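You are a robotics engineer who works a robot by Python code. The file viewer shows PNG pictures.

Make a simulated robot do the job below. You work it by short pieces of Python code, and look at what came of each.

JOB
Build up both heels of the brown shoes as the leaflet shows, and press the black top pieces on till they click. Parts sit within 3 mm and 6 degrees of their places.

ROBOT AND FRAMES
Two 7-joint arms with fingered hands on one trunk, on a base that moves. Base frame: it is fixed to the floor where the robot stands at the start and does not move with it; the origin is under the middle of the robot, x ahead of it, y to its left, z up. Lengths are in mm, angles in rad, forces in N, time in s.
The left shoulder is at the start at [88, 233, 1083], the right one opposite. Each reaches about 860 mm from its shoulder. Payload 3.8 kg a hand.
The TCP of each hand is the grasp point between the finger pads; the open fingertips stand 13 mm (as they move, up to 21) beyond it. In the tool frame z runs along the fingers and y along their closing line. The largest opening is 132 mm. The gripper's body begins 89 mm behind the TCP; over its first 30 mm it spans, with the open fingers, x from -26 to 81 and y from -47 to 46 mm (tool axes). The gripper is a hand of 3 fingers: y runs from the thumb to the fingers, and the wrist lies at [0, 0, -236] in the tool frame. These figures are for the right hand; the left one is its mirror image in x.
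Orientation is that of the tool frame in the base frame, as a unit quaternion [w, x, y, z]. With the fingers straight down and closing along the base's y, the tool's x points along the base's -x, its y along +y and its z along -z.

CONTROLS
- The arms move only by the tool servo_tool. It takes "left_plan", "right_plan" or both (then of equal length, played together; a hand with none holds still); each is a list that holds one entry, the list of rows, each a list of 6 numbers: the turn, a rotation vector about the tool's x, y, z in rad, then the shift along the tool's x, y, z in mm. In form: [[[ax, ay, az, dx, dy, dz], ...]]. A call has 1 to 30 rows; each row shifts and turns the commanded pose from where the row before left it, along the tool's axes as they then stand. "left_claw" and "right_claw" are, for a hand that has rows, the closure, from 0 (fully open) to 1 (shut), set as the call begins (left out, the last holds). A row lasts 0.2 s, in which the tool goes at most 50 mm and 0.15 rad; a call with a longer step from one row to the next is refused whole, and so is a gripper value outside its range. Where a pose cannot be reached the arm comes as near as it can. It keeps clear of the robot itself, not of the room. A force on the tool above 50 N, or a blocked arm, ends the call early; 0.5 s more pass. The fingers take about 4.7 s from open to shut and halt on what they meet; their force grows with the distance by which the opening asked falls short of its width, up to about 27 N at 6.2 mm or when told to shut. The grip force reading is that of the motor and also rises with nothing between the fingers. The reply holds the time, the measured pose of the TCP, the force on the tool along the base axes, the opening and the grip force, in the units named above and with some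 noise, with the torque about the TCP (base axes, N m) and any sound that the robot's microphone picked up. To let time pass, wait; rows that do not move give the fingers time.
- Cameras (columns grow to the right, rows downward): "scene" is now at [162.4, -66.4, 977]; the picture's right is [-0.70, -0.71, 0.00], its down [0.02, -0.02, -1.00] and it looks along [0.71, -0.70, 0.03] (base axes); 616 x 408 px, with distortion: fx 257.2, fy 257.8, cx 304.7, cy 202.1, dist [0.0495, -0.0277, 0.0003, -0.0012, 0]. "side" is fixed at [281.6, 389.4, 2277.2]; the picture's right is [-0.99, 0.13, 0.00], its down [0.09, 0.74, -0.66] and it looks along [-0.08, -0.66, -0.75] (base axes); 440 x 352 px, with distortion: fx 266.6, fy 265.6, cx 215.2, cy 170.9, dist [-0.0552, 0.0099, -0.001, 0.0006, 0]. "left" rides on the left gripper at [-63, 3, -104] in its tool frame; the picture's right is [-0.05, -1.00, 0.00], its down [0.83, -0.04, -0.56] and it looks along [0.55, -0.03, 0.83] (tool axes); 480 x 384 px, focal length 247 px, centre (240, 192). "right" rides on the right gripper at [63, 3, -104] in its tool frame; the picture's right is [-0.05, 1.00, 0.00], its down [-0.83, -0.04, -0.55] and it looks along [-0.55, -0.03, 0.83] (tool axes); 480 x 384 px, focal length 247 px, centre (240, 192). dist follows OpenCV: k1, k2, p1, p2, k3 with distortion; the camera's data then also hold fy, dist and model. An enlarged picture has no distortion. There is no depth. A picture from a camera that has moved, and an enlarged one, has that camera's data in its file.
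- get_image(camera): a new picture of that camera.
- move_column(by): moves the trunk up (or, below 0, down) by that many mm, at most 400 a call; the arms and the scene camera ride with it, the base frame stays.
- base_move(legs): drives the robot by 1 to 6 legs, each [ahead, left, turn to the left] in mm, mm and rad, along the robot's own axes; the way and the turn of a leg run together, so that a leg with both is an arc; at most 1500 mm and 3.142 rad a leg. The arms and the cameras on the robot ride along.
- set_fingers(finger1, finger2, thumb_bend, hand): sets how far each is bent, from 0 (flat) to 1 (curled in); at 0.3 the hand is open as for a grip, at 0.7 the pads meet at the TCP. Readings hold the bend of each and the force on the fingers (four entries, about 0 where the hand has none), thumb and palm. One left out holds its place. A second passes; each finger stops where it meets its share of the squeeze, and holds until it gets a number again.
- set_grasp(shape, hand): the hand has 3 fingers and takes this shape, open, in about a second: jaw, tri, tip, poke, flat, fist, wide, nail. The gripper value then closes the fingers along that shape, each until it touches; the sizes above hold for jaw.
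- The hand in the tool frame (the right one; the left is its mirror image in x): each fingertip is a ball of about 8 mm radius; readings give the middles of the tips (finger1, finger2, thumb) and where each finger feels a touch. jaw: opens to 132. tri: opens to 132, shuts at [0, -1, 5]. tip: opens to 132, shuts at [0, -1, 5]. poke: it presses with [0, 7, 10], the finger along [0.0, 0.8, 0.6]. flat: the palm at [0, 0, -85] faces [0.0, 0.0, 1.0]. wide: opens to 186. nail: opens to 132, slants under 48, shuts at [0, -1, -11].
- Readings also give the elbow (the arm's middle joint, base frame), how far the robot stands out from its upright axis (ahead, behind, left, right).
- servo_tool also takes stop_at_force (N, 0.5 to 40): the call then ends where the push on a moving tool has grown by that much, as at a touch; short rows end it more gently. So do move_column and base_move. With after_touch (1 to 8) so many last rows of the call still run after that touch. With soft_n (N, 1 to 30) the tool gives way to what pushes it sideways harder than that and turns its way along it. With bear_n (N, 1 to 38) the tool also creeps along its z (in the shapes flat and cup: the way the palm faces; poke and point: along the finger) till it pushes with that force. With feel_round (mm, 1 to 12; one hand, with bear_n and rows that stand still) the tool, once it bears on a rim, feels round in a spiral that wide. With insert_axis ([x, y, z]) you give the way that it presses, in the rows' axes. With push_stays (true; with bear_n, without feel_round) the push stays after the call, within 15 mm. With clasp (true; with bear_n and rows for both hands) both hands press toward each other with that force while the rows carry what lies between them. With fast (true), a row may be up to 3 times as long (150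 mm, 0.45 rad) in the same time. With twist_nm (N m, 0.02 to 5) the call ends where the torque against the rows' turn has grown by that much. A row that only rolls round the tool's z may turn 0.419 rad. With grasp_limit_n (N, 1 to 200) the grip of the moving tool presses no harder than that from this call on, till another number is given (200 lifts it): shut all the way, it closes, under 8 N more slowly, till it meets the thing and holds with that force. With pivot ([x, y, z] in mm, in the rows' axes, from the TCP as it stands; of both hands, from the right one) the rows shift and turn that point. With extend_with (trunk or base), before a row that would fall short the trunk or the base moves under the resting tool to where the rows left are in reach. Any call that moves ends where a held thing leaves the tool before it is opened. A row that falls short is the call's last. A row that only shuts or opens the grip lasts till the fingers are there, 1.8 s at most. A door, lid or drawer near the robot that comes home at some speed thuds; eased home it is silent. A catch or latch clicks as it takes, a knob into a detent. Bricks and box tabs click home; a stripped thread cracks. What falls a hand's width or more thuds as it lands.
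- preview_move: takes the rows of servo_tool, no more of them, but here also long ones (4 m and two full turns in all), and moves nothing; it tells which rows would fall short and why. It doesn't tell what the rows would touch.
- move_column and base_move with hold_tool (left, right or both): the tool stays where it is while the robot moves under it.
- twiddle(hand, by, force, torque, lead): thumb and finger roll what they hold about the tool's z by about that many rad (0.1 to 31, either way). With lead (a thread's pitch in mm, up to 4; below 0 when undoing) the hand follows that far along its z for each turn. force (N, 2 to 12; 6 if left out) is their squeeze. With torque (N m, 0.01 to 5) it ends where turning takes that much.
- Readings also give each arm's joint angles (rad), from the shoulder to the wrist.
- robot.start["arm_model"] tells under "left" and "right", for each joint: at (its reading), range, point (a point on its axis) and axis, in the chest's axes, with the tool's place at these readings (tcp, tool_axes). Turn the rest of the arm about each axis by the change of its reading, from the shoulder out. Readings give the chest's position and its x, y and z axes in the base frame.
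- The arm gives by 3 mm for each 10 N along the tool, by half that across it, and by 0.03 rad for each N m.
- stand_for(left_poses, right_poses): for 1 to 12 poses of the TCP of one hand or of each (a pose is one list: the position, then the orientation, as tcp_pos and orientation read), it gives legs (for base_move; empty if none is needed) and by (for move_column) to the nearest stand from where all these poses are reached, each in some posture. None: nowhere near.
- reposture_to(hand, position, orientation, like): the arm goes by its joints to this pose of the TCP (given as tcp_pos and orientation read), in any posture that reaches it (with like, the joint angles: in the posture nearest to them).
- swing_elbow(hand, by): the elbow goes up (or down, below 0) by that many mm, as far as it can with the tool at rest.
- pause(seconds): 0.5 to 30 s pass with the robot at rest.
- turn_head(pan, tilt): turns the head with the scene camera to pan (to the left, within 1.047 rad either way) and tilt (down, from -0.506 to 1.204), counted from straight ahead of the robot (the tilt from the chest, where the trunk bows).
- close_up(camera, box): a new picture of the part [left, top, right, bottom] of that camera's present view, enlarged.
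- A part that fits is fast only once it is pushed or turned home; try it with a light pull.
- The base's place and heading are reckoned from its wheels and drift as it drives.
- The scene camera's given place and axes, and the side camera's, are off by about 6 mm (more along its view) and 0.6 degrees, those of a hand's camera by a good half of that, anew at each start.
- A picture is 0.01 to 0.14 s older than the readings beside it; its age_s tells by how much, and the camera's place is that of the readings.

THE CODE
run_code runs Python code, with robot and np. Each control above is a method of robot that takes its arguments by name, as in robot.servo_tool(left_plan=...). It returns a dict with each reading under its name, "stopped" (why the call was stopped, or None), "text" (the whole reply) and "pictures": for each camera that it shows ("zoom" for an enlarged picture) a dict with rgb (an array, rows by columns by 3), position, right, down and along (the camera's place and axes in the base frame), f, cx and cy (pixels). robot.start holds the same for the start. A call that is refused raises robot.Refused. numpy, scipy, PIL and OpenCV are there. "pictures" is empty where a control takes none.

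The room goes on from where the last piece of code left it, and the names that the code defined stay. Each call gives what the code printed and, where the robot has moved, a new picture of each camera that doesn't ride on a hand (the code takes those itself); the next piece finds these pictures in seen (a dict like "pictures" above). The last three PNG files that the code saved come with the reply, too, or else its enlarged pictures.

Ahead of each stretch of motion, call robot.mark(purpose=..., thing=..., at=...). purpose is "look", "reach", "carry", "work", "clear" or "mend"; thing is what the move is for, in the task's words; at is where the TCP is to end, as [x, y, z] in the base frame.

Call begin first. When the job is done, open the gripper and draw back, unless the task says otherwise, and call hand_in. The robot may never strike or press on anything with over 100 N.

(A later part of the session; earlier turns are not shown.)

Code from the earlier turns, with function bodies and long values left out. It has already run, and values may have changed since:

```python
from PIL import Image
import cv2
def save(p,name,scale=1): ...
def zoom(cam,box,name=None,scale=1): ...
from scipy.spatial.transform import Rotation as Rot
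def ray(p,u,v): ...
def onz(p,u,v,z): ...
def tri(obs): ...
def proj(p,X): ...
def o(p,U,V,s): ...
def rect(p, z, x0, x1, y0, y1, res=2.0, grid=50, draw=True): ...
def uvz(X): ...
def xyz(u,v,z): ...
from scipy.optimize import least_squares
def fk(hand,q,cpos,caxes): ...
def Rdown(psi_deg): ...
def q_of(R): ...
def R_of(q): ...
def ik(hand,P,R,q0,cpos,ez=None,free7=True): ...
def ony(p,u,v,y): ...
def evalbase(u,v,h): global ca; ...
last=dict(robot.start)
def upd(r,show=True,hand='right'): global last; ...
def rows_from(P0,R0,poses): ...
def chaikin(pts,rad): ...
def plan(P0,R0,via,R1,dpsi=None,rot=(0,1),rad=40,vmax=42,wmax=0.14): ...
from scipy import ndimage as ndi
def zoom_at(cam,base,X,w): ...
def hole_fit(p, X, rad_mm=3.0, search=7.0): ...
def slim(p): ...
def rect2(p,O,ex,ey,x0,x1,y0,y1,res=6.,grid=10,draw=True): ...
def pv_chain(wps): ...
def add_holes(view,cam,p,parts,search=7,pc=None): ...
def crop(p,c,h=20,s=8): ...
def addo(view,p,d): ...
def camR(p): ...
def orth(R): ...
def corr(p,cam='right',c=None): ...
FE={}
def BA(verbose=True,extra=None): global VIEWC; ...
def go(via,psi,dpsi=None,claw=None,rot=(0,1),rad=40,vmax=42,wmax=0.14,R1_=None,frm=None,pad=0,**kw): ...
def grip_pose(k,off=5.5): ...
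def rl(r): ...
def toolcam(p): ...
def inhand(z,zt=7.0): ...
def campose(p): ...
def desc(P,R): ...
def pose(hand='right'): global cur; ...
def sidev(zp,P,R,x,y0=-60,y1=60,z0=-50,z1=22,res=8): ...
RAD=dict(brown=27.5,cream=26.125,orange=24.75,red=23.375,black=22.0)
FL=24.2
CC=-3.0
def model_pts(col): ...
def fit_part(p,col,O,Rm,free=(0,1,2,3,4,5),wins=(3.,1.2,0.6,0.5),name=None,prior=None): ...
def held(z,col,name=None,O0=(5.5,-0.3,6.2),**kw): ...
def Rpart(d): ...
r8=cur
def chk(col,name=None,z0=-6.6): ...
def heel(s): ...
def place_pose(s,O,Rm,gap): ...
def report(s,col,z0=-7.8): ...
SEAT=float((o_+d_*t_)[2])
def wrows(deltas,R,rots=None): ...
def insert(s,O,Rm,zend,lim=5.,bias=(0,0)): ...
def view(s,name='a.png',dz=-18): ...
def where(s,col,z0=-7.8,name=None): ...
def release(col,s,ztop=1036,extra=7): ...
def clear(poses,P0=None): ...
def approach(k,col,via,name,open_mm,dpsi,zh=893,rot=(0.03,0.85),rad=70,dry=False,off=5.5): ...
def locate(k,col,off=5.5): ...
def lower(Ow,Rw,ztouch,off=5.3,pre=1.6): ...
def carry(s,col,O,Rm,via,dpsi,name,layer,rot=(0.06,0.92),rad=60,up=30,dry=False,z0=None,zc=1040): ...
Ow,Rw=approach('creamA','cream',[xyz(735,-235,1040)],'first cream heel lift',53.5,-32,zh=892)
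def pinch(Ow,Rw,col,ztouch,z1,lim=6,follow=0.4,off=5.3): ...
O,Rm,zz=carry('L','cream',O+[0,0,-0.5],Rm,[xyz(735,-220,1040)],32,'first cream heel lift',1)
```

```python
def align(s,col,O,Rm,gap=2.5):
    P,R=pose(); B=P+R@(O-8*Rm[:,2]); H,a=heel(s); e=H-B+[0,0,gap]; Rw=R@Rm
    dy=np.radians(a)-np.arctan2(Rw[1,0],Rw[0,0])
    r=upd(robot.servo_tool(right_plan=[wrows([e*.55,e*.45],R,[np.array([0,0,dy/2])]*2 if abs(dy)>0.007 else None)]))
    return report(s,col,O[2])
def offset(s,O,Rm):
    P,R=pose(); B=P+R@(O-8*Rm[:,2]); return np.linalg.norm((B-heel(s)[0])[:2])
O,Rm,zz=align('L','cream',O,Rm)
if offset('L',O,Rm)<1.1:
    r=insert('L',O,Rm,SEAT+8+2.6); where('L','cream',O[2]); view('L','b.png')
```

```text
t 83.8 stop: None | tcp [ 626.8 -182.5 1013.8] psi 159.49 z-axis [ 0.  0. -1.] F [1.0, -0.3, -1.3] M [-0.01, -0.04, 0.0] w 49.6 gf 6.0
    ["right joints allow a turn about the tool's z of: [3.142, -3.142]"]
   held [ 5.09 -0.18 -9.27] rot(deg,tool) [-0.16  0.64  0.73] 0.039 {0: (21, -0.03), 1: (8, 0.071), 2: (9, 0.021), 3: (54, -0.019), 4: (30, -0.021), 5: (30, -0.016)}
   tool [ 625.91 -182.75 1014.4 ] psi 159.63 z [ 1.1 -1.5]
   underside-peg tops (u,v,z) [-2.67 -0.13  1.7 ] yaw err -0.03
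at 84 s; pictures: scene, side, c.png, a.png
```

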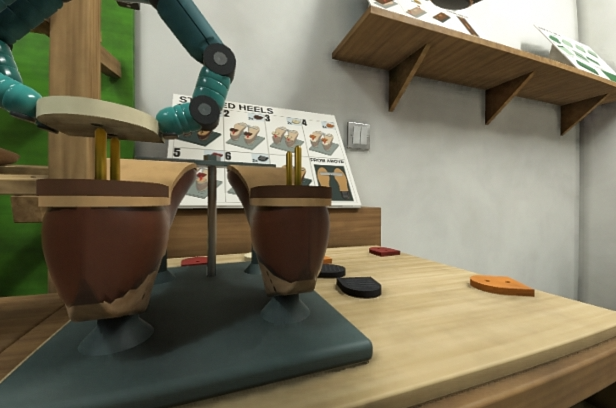

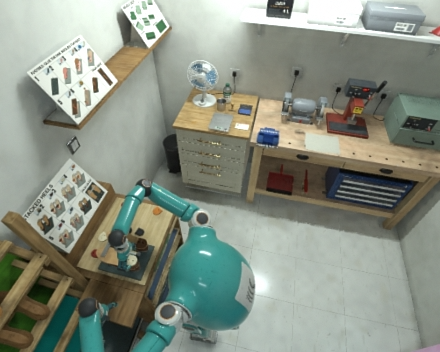

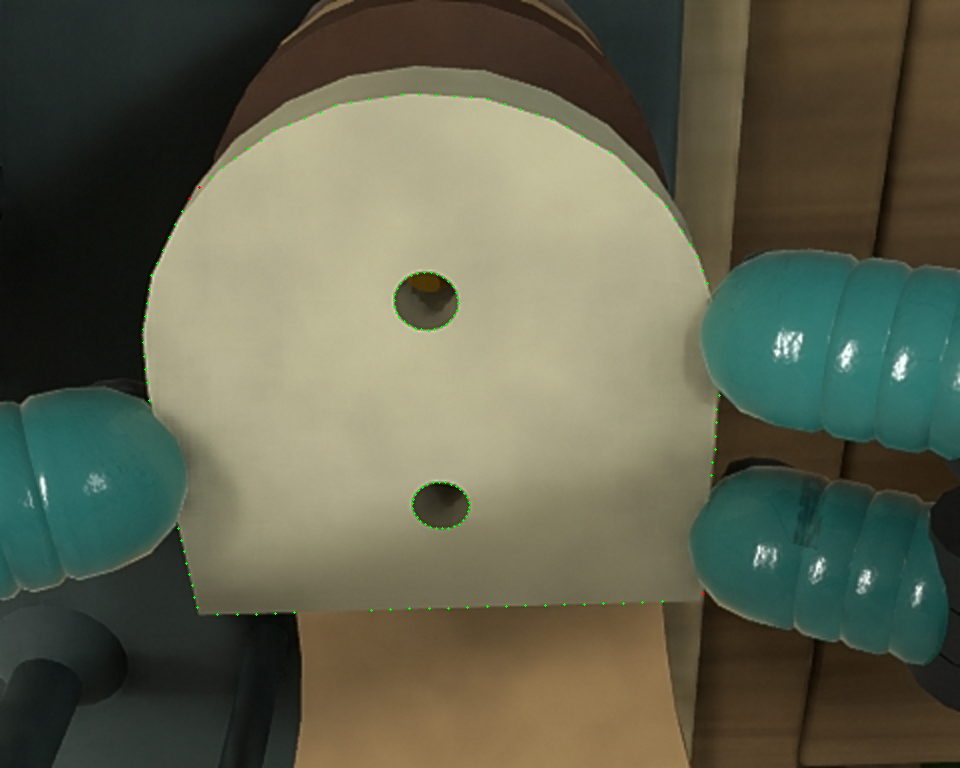

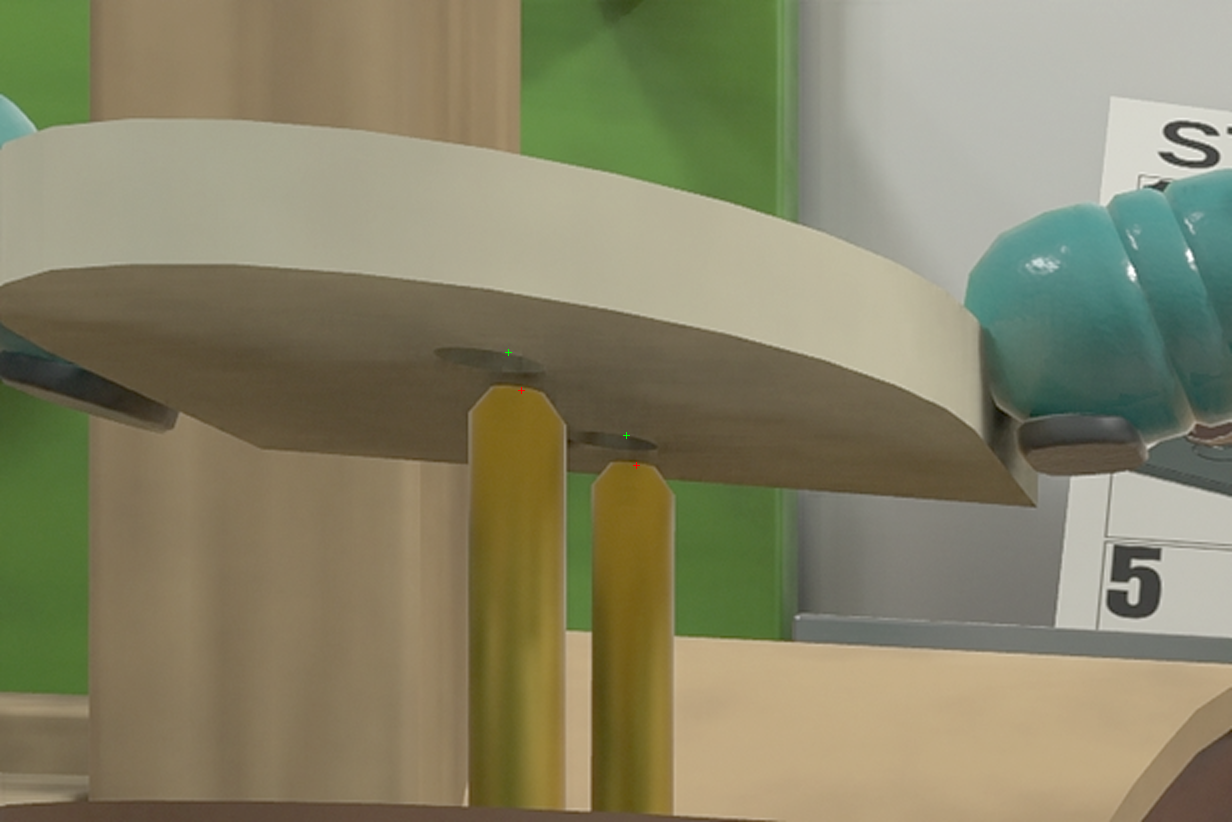

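```python
r=upd(robot.pause(seconds=0.6)); O,Rm,zz=report('L','cream',O[2]); print(cur['age_s'],zz['age_s'],last['chest position'])
```

```text
t 84.4 stop: None | tcp [ 626.9 -182.3 1014. ] psi 159.49 z-axis [ 0.  0. -1.] F [0.2, -0.1, 0.7] M [0.02, 0.02, 0.01] w 49.6 gf 6.0
   held [ 5.06 -0.19 -9.22] rot(deg,tool) [-0.14  0.58  0.73] 0.034 {0: (21, -0.027), 1: (9, 0.01), 2: (9, 0.016), 3: (54, -0.014), 4: (30, -0.024), 5: (30, -0.016)}
   tool [ 626.05 -182.6  1014.61] psi 159.65 z [ 1.4 -1.2]
   underside-peg tops (u,v,z) [-2.56  0.05  1.86] yaw err -0.01
0.02 0.026 [309.6, -88.0, 1071.9]
at 84 s; pictures: scene, side, c.png, a.png
```

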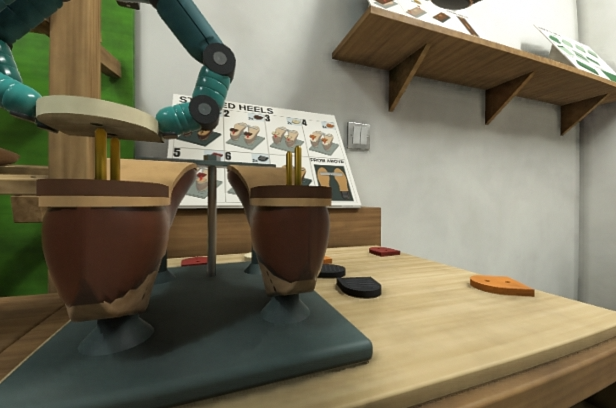

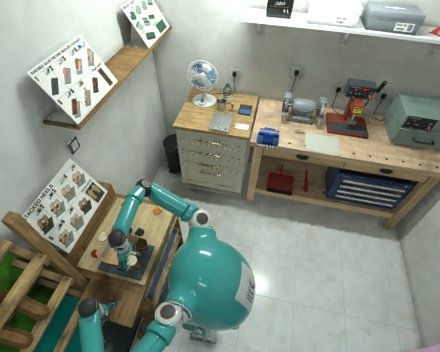

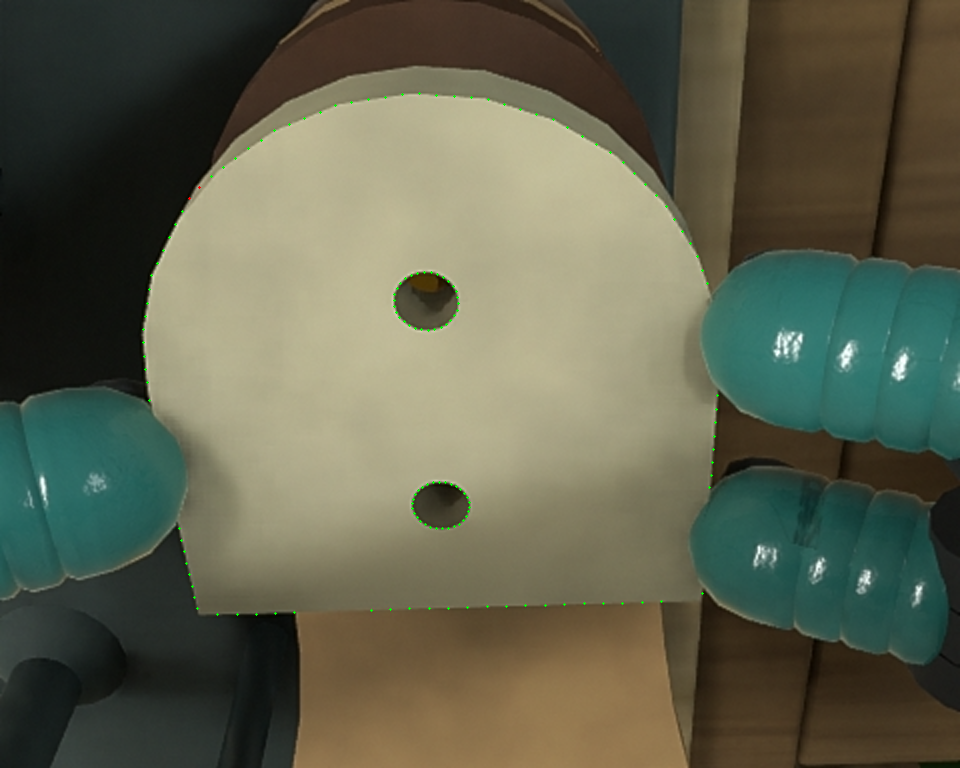

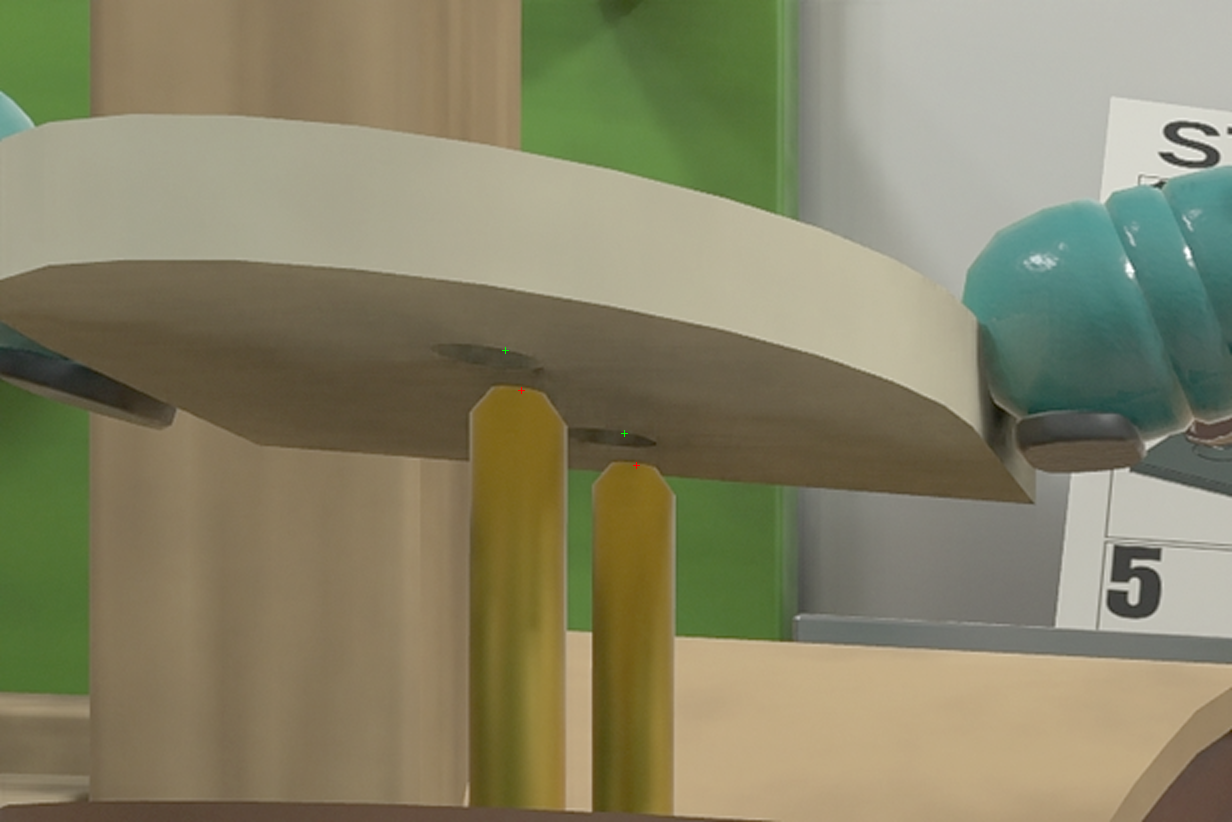

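```python
import ast
def cmd_tips():
    P,R=pose(); acc=[]
    for t in np.arange(8)/8.:
        d=R.T@np.array([t,t,t]); pv=robot.preview_move(right_plan=[[[0,0,0,*map(float,d)]]])
        v=[x for k,x in pv.items() if k.startswith('right fingertips')][0]; acc.append(np.array(v,float)-t)
    T=np.mean(acc,0); return T.mean(0)-R@np.mean(last['right_fingertips'],0),P
def edge_search(img,uv,n,win):
    ts=np.arange(-win,win+.01,.25); q=uv[:,None]+ts[None,:,None]*n[:,None]; tg=np.stack([-n[:,1],n[:,0]],1)
    v=sum(np.stack([ndi.map_coordinates(img[...,c],[q[...,1]+o_*tg[:,None,1]-.5,q[...,0]+o_*tg[:,None,0]-.5],order=1,mode='nearest') for c in range(3)],-1) for o_ in (-1,0,1))/3
    g=np.linalg.norm(np.gradient(v,axis=1),axis=2)*4; j=np.argmax(g*np.exp(-.5*(ts/win*1.2)**2),1); gm=g[np.arange(len(j)),j]
    w=np.clip(g-.5*gm[:,None],0,None)*(np.abs(np.arange(len(ts))[None]-j[:,None])<=6); t=(w*ts).sum(1)/(w.sum(1)+1e-9)
    H,W=img.shape[:2]; ok=(gm>4)&(j>1)&(j<len(ts)-2)&(uv[:,0]>2)&(uv[:,0]<W-2)&(uv[:,1]>2)&(uv[:,1]<H-2)
    return uv+t[:,None]*n,ok
def scene_fit(s,col,B,Rw,name='a.png',th=8.0,hole_r=2.8,hx=(11,-11)):
    H,a=heel(s); sc=robot.get_image(camera='scene')['pictures']['scene']; zz=zoom_at('scene',corr(sc,'scene'),H+[0,0,2],168 if s=='L' else 115); c=corr(zz,'scene')
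    img=ndi.gaussian_filter(255*(zz['rgb']/255.)**0.6,(.6,.6,0)); C=c['position']
    # pegs: sides and tops give the picture shift
    X=[];Tn=[]
    for k in 'fr':
        p0=FE['peg%s_%s'%(s,k)]; d=(p0-C)*[1,1,0]; d/=np.linalg.norm(d); l=np.cross([0,0,1],d)
        for sg in (1,-1):
            for z in np.linspace(2.6,4.4 if col=='black' else 10,8): X.append(p0+sg*2.48*l-[0,0,z]); Tn.append([0,0,1.])
        for y in (-.4,0,.4): X.append(p0-1.25*d+y*l); Tn.append(l)
    def pn(X,Tn):
        uv=proj(c,X); t=proj(c,X+.05*Tn)-uv; t/=np.linalg.norm(t,axis=1)[:,None]; return uv,np.stack([-t[:,1],t[:,0]],1)
    X=np.array(X);Tn=np.array(Tn); sh=np.zeros(2)
    for win in (5,2.5):
        uv,n=pn(X,Tn); E,ok=edge_search(img,uv+sh,n,win); sh=least_squares(lambda x:np.r_[((E-uv-x)*n).sum(1)[ok],x/10],sh,loss='soft_l1',f_scale=.4).x
    PE=E[ok]; c=dict(c); c['cx']+=sh[0]; c['cy']+=sh[1]
    Pm,Nm,T=model_pts(col); m=T<4; Pm,Nm,T=Pm[m],Nm[m],T[m]
    an=np.linspace(0,2*np.pi,24,endpoint=False); cir=np.stack([np.cos(an),np.sin(an),0*an],1)
    front=((C-B-Pm@Rw.T)*(Nm@Rw.T)).sum(1)>15
    dv=Rw.T@(C-B-CC*Rw[:,0]); ad=np.arctan2(dv[1],dv[0]); da=np.arccos(RAD[col]/np.hypot(*dv[:2])); SP=[]
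    for sg in (1,-1):
        q=np.array([CC+(RAD[col]-.08)*np.cos(ad+sg*da),(RAD[col]-.08)*np.sin(ad+sg*da),0])
        if q[0]>CC: q=np.array([FL,np.sign(q[1])*RAD[col],0])
        SP+=[q+[0,0,z] for z in np.linspace(1,th-1,12)]
    Tg=np.cross([0,0,1],Nm)
    Pa=np.vstack([Pm,Pm[front]+[0,0,th],SP,cir*hole_r+[hx[0],0,0],cir*hole_r+[hx[1],0,0]]); Ta=np.vstack([Tg,Tg[front],np.tile([0,0,1.],(24,1)),np.cross([0,0,1],cir),np.cross([0,0,1],cir)])
    x=np.zeros(6)
    def W(x): R2=Rot.from_rotvec(x[3:]).as_matrix()@Rw; return B+x[:3]+Pa@R2.T,Ta@R2.T
    for win in (14,8,4,2.5,2):
        uv,n=pn(*W(x)); E,ok=edge_search(img,uv,n,win)
        so=least_squares(lambda x:np.r_[((E-proj(c,W(x)[0]))*n).sum(1)[ok]/.4,x[:3]/1.5,x[3:]/[.01,.01,.004]],x,loss='cauchy',f_scale=max(1,win/3),x_scale=[1,1,1,.02,.02,.02]); x=so.x
    e=so.fun[:ok.sum()]*.4; im=cv2.resize(np.clip(img,0,255).astype(np.uint8),None,fx=2,fy=2,interpolation=cv2.INTER_CUBIC)
    for q,ee in zip(E[ok],e): cv2.circle(im,(int(q[0]*2),int(q[1]*2)),1,(0,255,0) if abs(ee)<.8 else (255,0,0),-1)
    for q in PE: cv2.circle(im,(int(q[0]*2),int(q[1]*2)),1,(0,0,255),-1)
    if name: Image.fromarray(im).save(name)
    print('   scene: underside-peg tops',uvz(B+x[:3]-H).round(2),'vs arm',uvz(x[:3]).round(2),'drot',np.degrees(x[3:]).round(2),'shift',sh.round(1),'inl',int((np.abs(e)<.8).sum()),'/',len(Pa))
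    return B+x[:3],zz
P,R=pose(); Bs,zz=scene_fit('L','cream',P+R@(O-8*Rm[:,2]),R@Rm)
Pc,P=cmd_tips(); print('cmd - measured',uvz(Pc-P))
```

```text
scene: underside-peg tops [-3.13  0.73  1.37] vs arm [-0.57  0.68 -0.49] drot [ 0.06 -0.52  0.14] shift [-0.8  0.5] inl 216 / 260
cmd - measured [ 0.85   0.551 -0.949]
at 84 s; pictures: scene, side, a.png
```

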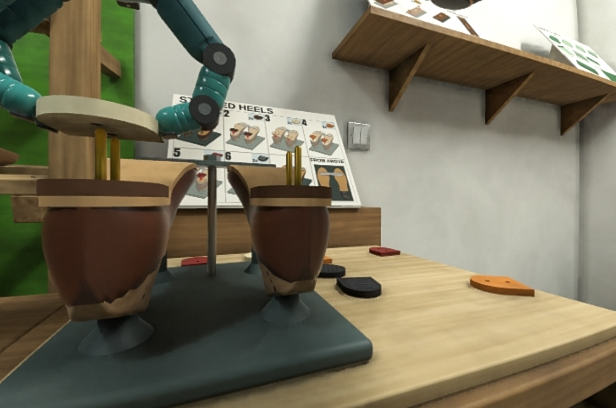

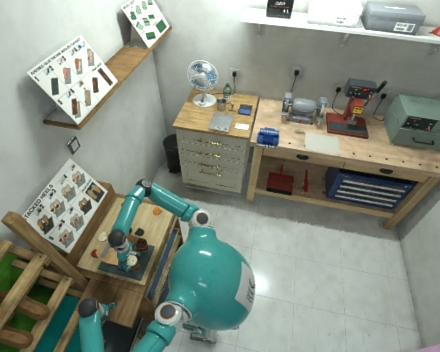

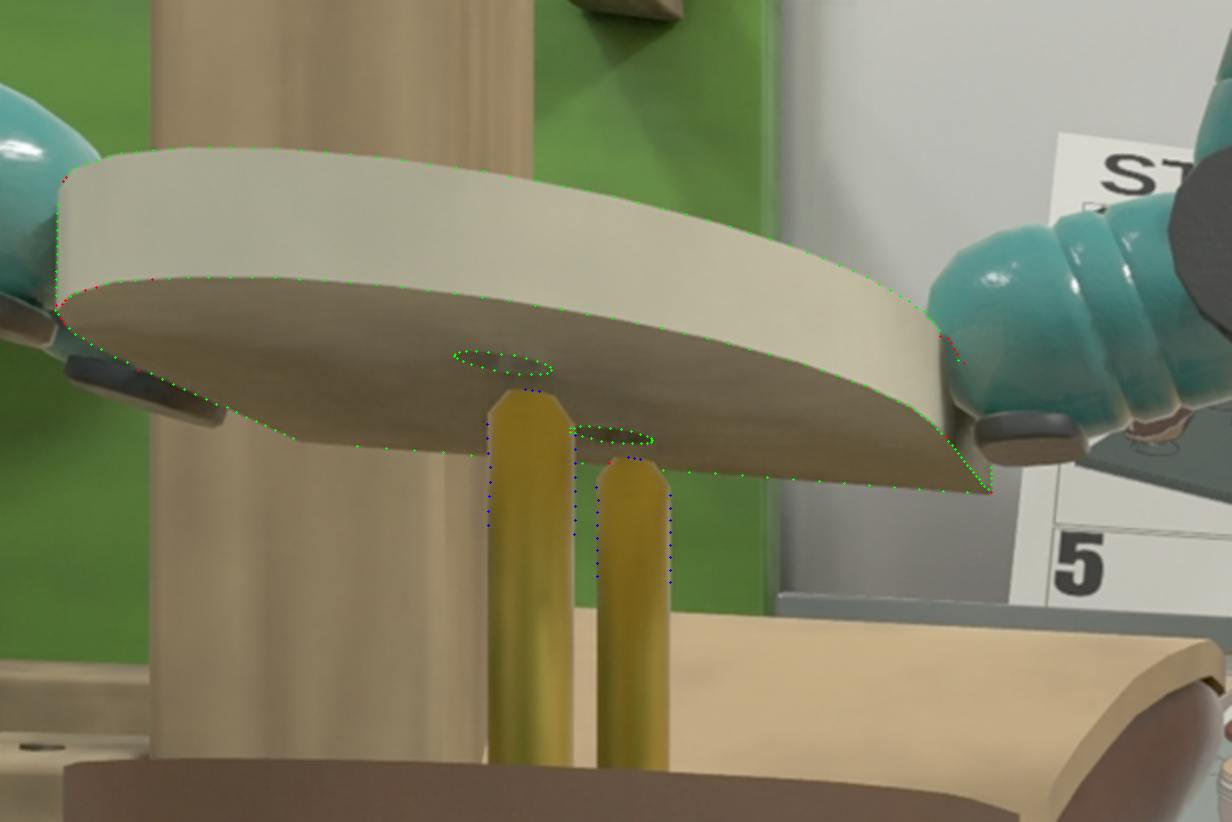

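```python
def measure(s,col,z0,**kw):
    O,Rm=chk(col,'c.png',z0=z0); P,R=pose(); B=P+R@(O-8*Rm[:,2]); H,a=heel(s); Rw=R@Rm
    print('   arm: underside-peg tops',uvz(B-H).round(2),'yaw err %.2f'%(np.degrees(np.arctan2(Rw[1,0],Rw[0,0]))-a),'|',desc(P,R),'age',cur['age_s'])
    Bs,zz=scene_fit(s,col,B,Rw,**kw); return O,Rm,Bs,B
def nudge(d,n=2,pad=1):
    P,R=pose(); return upd(robot.servo_tool(right_plan=[wrows([np.array(d)/n]*n+[[0,0,0]]*pad,R)]))
nudge(xyz(2.4,-0.65,0.0)); O,Rm,Bs,Ba=measure('L','cream',O[2])
```

```text
t 85.3 stop: None | tcp [ 629.  -183.7 1013.9] psi 159.49 z-axis [ 0.  0. -1.] F [-0.4, 0.2, 0.3] M [0.01, -0.01, 0.01] w 49.6 gf 5.8
    ["right joints allow a turn about the tool's z of: [3.142, -3.142]"]
   held [ 5.07 -0.17 -9.22] rot(deg,tool) [-0.08  0.39  0.74] 0.034 {0: (20, -0.017), 1: (8, 0.192), 2: (9, 0.019), 3: (54, -0.019), 4: (30, -0.02), 5: (30, -0.014)}
   arm: underside-peg tops [0.28 0.02 1.75] yaw err -0.16 | [ 628.68 -183.63 1014.5 ] psi 159.51 z [ 1.3 -1.1] age 0.019
   scene: underside-peg tops [-0.97 -0.01  1.27] vs arm [-1.26 -0.03 -0.48] drot [ 0.05 -0.52  0.26] shift [-0.9  0.5] inl 223 / 260
at 85 s; pictures: scene, side, c.png, a.png
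```

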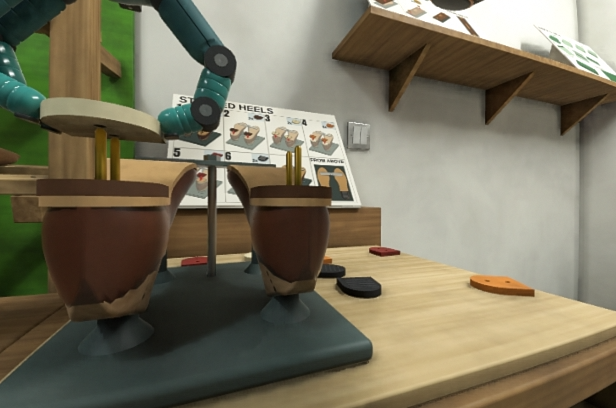

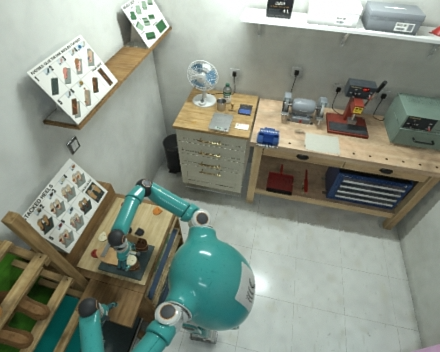

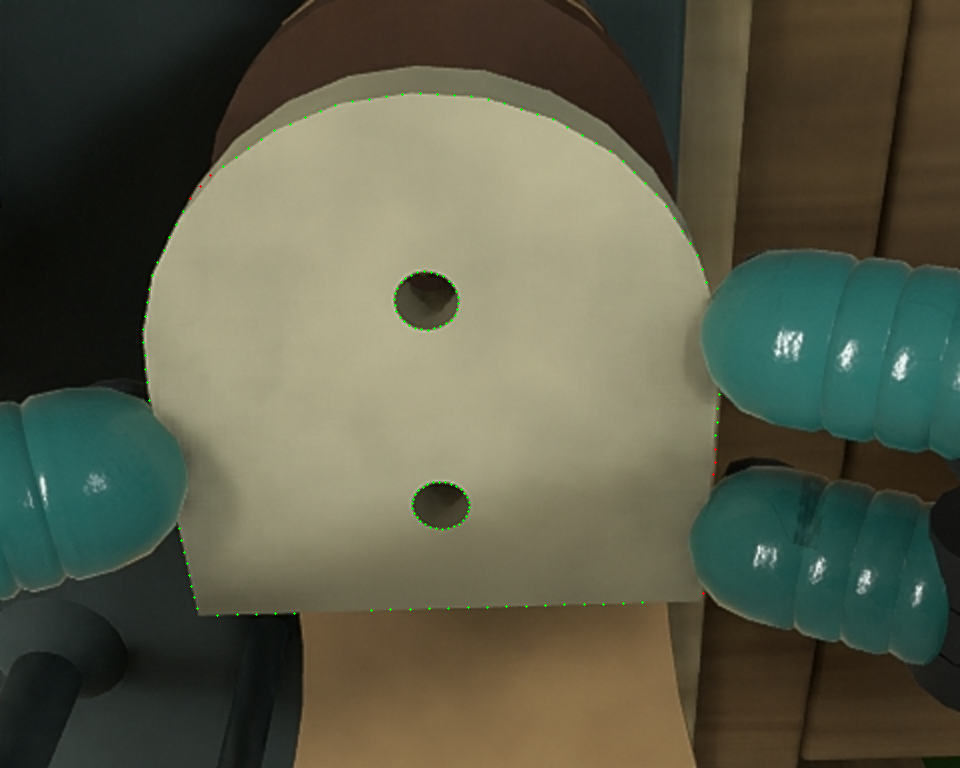

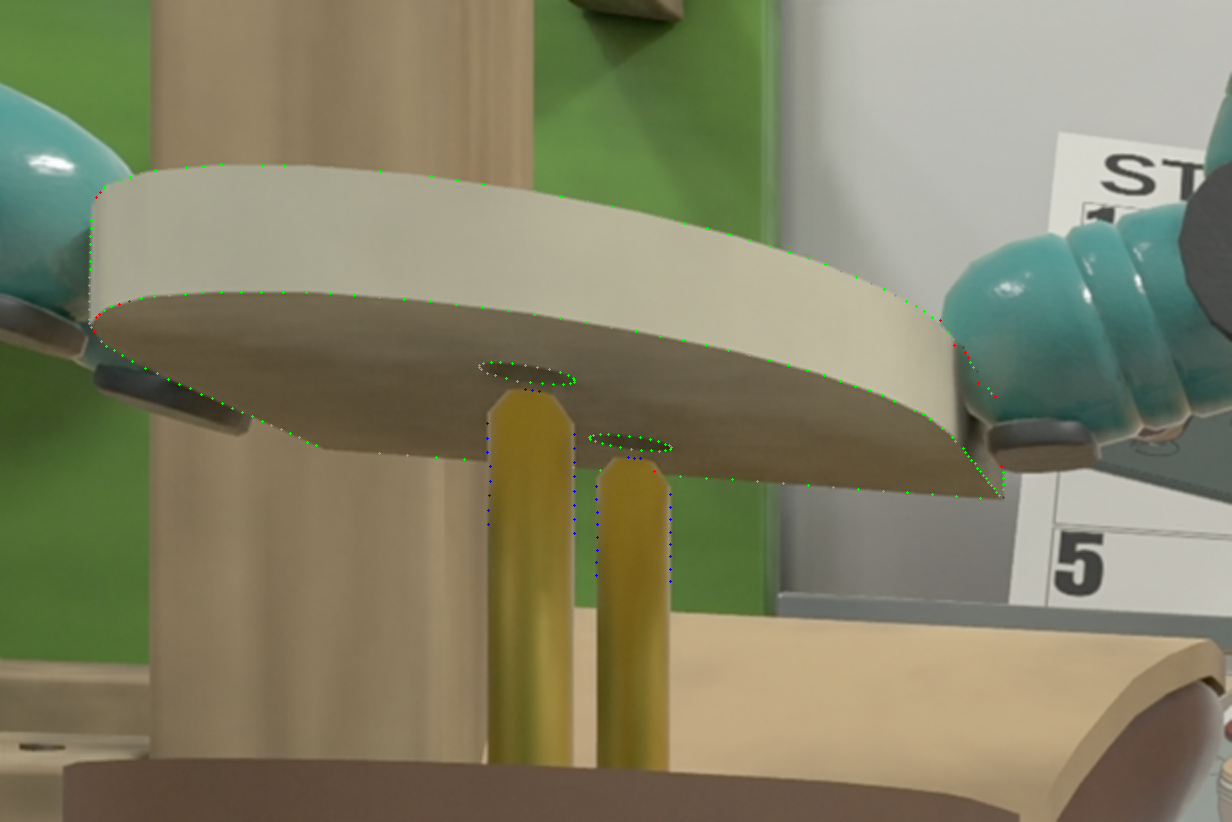

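```python
def descend(first,total,lim=5.,slow=5.5):
    P,R=pose(); D=[]; done=0; first=np.array(first,float)
    if np.linalg.norm(first)>0: D=[first/2]*2; done=-first[2]
    while done<min(slow,total)-1e-6:
        st=min(1.6,total-done); D.append([0,0,-st]); done+=st
    rem=total-done
    if rem>0.05:
        n=int(np.ceil(rem/4.5))+1; w=np.ones(n); w[-1]=.5; D+=[[0,0,-rem*x/w.sum()] for x in w]
    r=upd(robot.servo_tool(right_plan=[wrows(D,R)],stop_at_force=lim)); rl(r); return r
r=descend(xyz(0.45,0.1,-1.0),7.0); O,Rm,Bs,Ba=measure('L','cream',O[2])
if not r['stopped'] and Bs[2]<1010:
    r=descend([0,0,0],Bs[2]-(SEAT+8+2.5),slow=0); where('L','cream',O[2]); view('L','b.png')
```

```text
t 86.9 stop: None | tcp [ 628.8 -183.4 1006.3] psi 159.49 z-axis [ 0.  0. -1.] F [-0.3, 1.0, -0.9] M [-0.02, -0.04, 0.03] w 50.2 gf 5.6
    ["right joints allow a turn about the tool's z of: [3.142, -3.142]"]
['right_bend: [0.59, 0.59, 0.42]', 'right_finger forces: [2.4, 2.2, 0.0, 0.1, 4.4, 0.0]', 'right_fingertips: [[11.9, 32.2, -8.8], [-12.0, 31.7, -9.7], [-0.1, -33.1, -9.8]]', 'right_touch: [[11.6, 26.0, -8.1], [-10.8, 26.7, -7.8], [-0.5, -25.3, -9.9]]']
   held [ 5.12 -0.17 -8.84] rot(deg,tool) [ 0.56 -0.57  0.68] 0.036 {0: (22, -0.016), 1: (9, 0.044), 2: (9, 0.02), 3: (54, -0.006), 4: (30, -0.028), 5: (30, -0.005)}
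   arm: underside-peg tops [ 0.57  0.09 -6.72] yaw err -0.13 | [ 628.92 -183.55 1006.41] psi 159.48 z [ 1.8 -0.1] age 0.019
   scene: underside-peg tops [-0.26 -0.59 -6.92] vs arm [-0.83 -0.67 -0.21] drot [ 0.15 -0.35  0.22] shift [-1.1 -2.7] inl 204 / 260
t 88.5 stop: None | tcp [ 630.3 -183.   987.1] psi 159.49 z-axis [ 0.  0. -1.] F [-0.7, -1.0, -0.4] M [0.0, -0.03, -0.01] w 50.2 gf 6.1
    ["right joints allow a turn about the tool's z of: [3.142, -3.142]"]
['right_bend: [0.59, 0.59, 0.42]', 'right_finger forces: [2.1, 2.1, 0.0, 0.0, 4.7, 0.0]', 'right_fingertips: [[11.9, 32.2, -8.8], [-12.0, 31.7, -9.7], [-0.1, -33.1, -9.8]]', 'right_touch: [[11.4, 25.1, -8.3], [-10.7, 25.5, -7.9], [-0.2, -27.1, -8.9]]']
   held [ 5.07 -0.28 -8.73] rot(deg,tool) [ 0.5  -0.92  0.68] 0.04 {0: (21, -0.003), 1: (8, 0.039), 2: (9, -0.007), 3: (54, -0.017), 4: (22, -0.014), 5: (22, -0.028)}
   underside: off (u,v) [-0.9   0.08] over seat 8.76 | tool [ 627.48 -182.91  985.31] psi 159.49 z [ 3.3 -0.8]
at 89 s; pictures: scene, side, c.png, a.png, b.png
```

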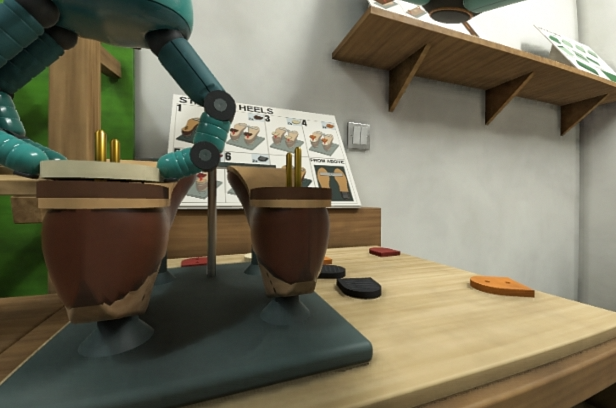

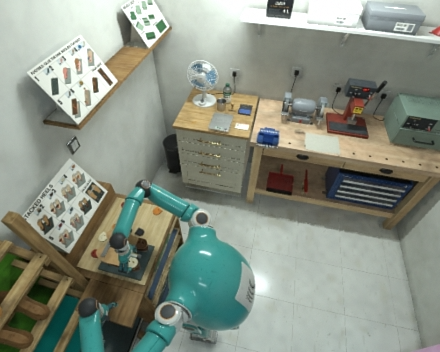

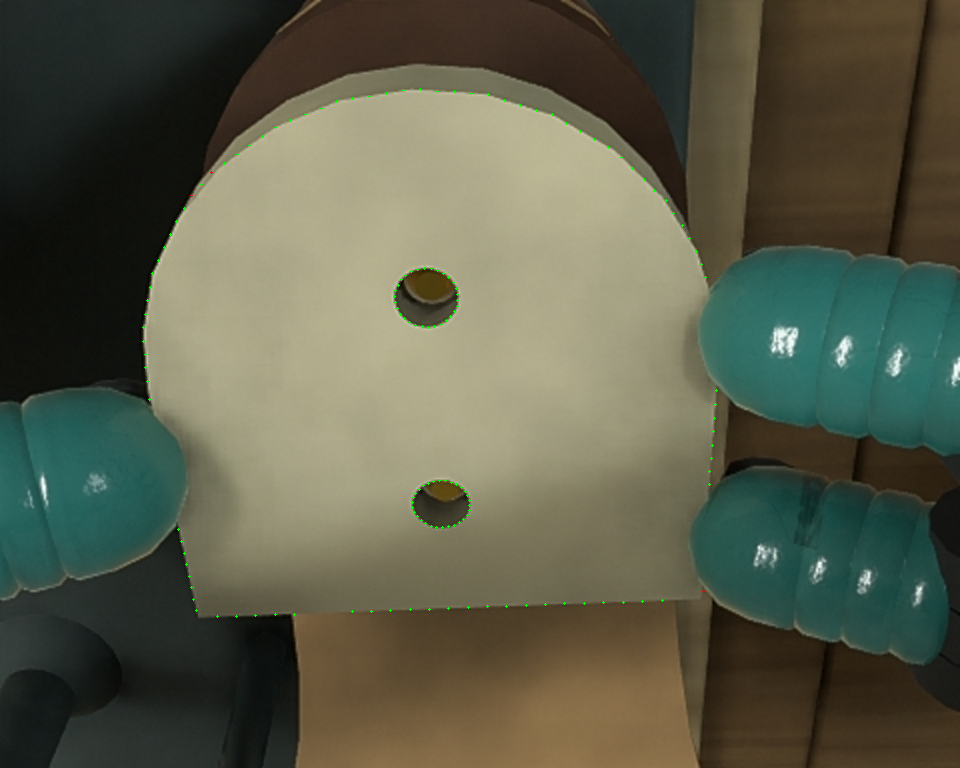

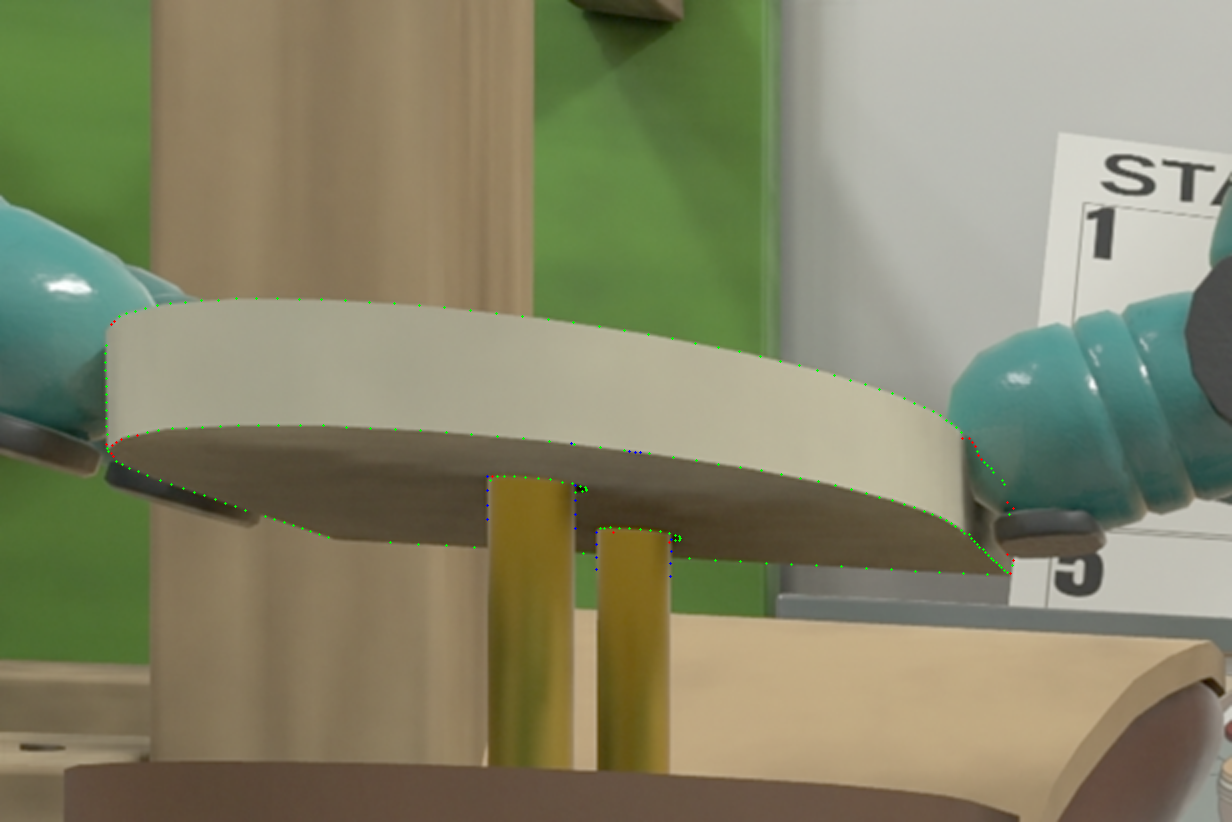

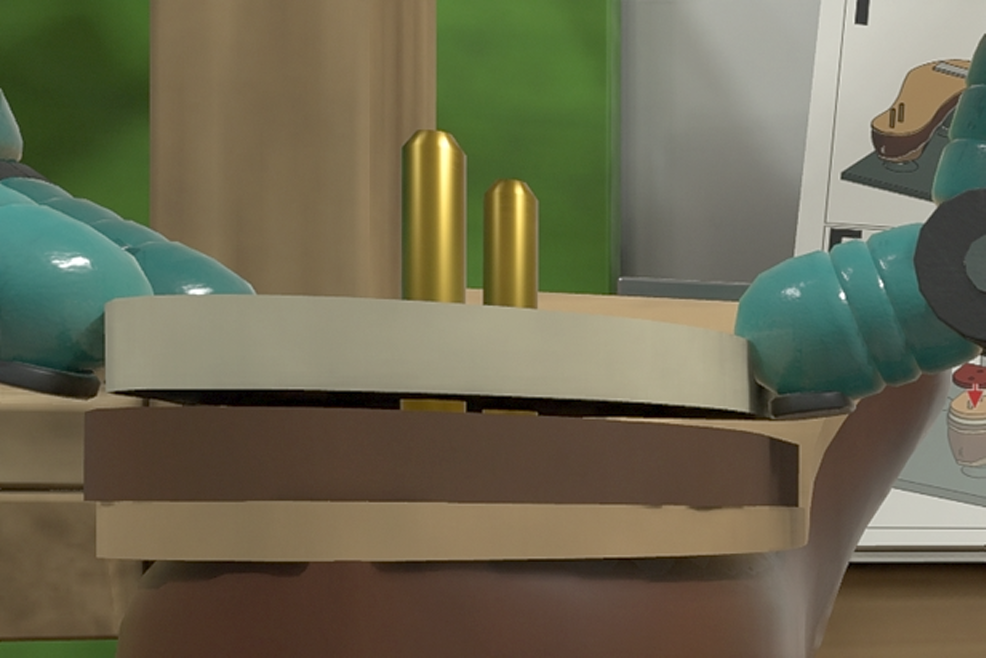

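```python
release('cream','L'); view('L')
P,R=pose(); rL=cur; sc=robot.get_image(camera='scene')['pictures']['scene']
Xq=xyz(998,-250,965)
zh_=zoom_at('right',corr(rL),xyz(998,40,955),80); zs_=zoom_at('scene',corr(sc,'scene'),xyz(1000,-345,962),60); zd_=zoom('side',[92,180,122,204]); zd2=zoom('side',[66,236,96,260])
def marks(p,pts,s=2,bias=np.zeros(3)):
    im=cv2.resize(p['rgb'],None,fx=s,fy=s,interpolation=cv2.INTER_CUBIC)
    for nm,X in pts:
        q=proj(p,X+bias)*s; cv2.drawMarker(im,(int(q[0]),int(q[1])),(255,0,0),cv2.MARKER_CROSS,7,1); cv2.putText(im,nm,(int(q[0])+5,int(q[1])+4),0,.4,(255,255,0),1)
    return im
a=marks(corr(zh_),[(str(u),xyz(u,40,963)) for u in (980,990,1000,1010,1020)],1.5)
b=marks(corr(zs_,'scene'),[(str(z),xyz(1000,-330,z)) for z in (955,960,965,970)],1.5)
c_=marks(zd_,[(str(u),xyz(u,-330,963)) for u in (980,990,1000,1010)],1.7,np.array([4,-3.7,0])); d_=marks(zd2,[(str(u),xyz(u,50,963)) for u in (980,990,1000,1010)],1.7,np.array([4,-3.7,0]))
Image.fromarray(np.hstack([a,b[:a.shape[0]]])).save('b.png'); Image.fromarray(np.hstack([c_,d_])).save('c.png')
print('stand corner',uvz(onz(corr(r8),645/2,621/2,884)))
```

```text
t 91.0 stop: None | tcp [ 629.9 -182.9 1037.7] psi 159.49 z-axis [-0.002  0.    -1.   ] F [-0.3, 0.6, -0.9] M [-0.01, -0.03, 0.0] w 58.1 gf 0.0
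    ["right joints allow a turn about the tool's z of: [3.142, -3.142]"]
['right_bend: [0.54, 0.54, 0.42]', 'right_finger forces: [0.1, 0.0, 0.0, 0.0, 0.0, 0.0]', 'right_fingertips: [[12.8, 36.1, -1.9], [-11.6, 37.7, -2.9], [0.5, -37.7, -4.0]]']
stand corner [ 854.612 -105.698  884.   ]
at 91 s; pictures: scene, side, a.png, b.png, c.png
```

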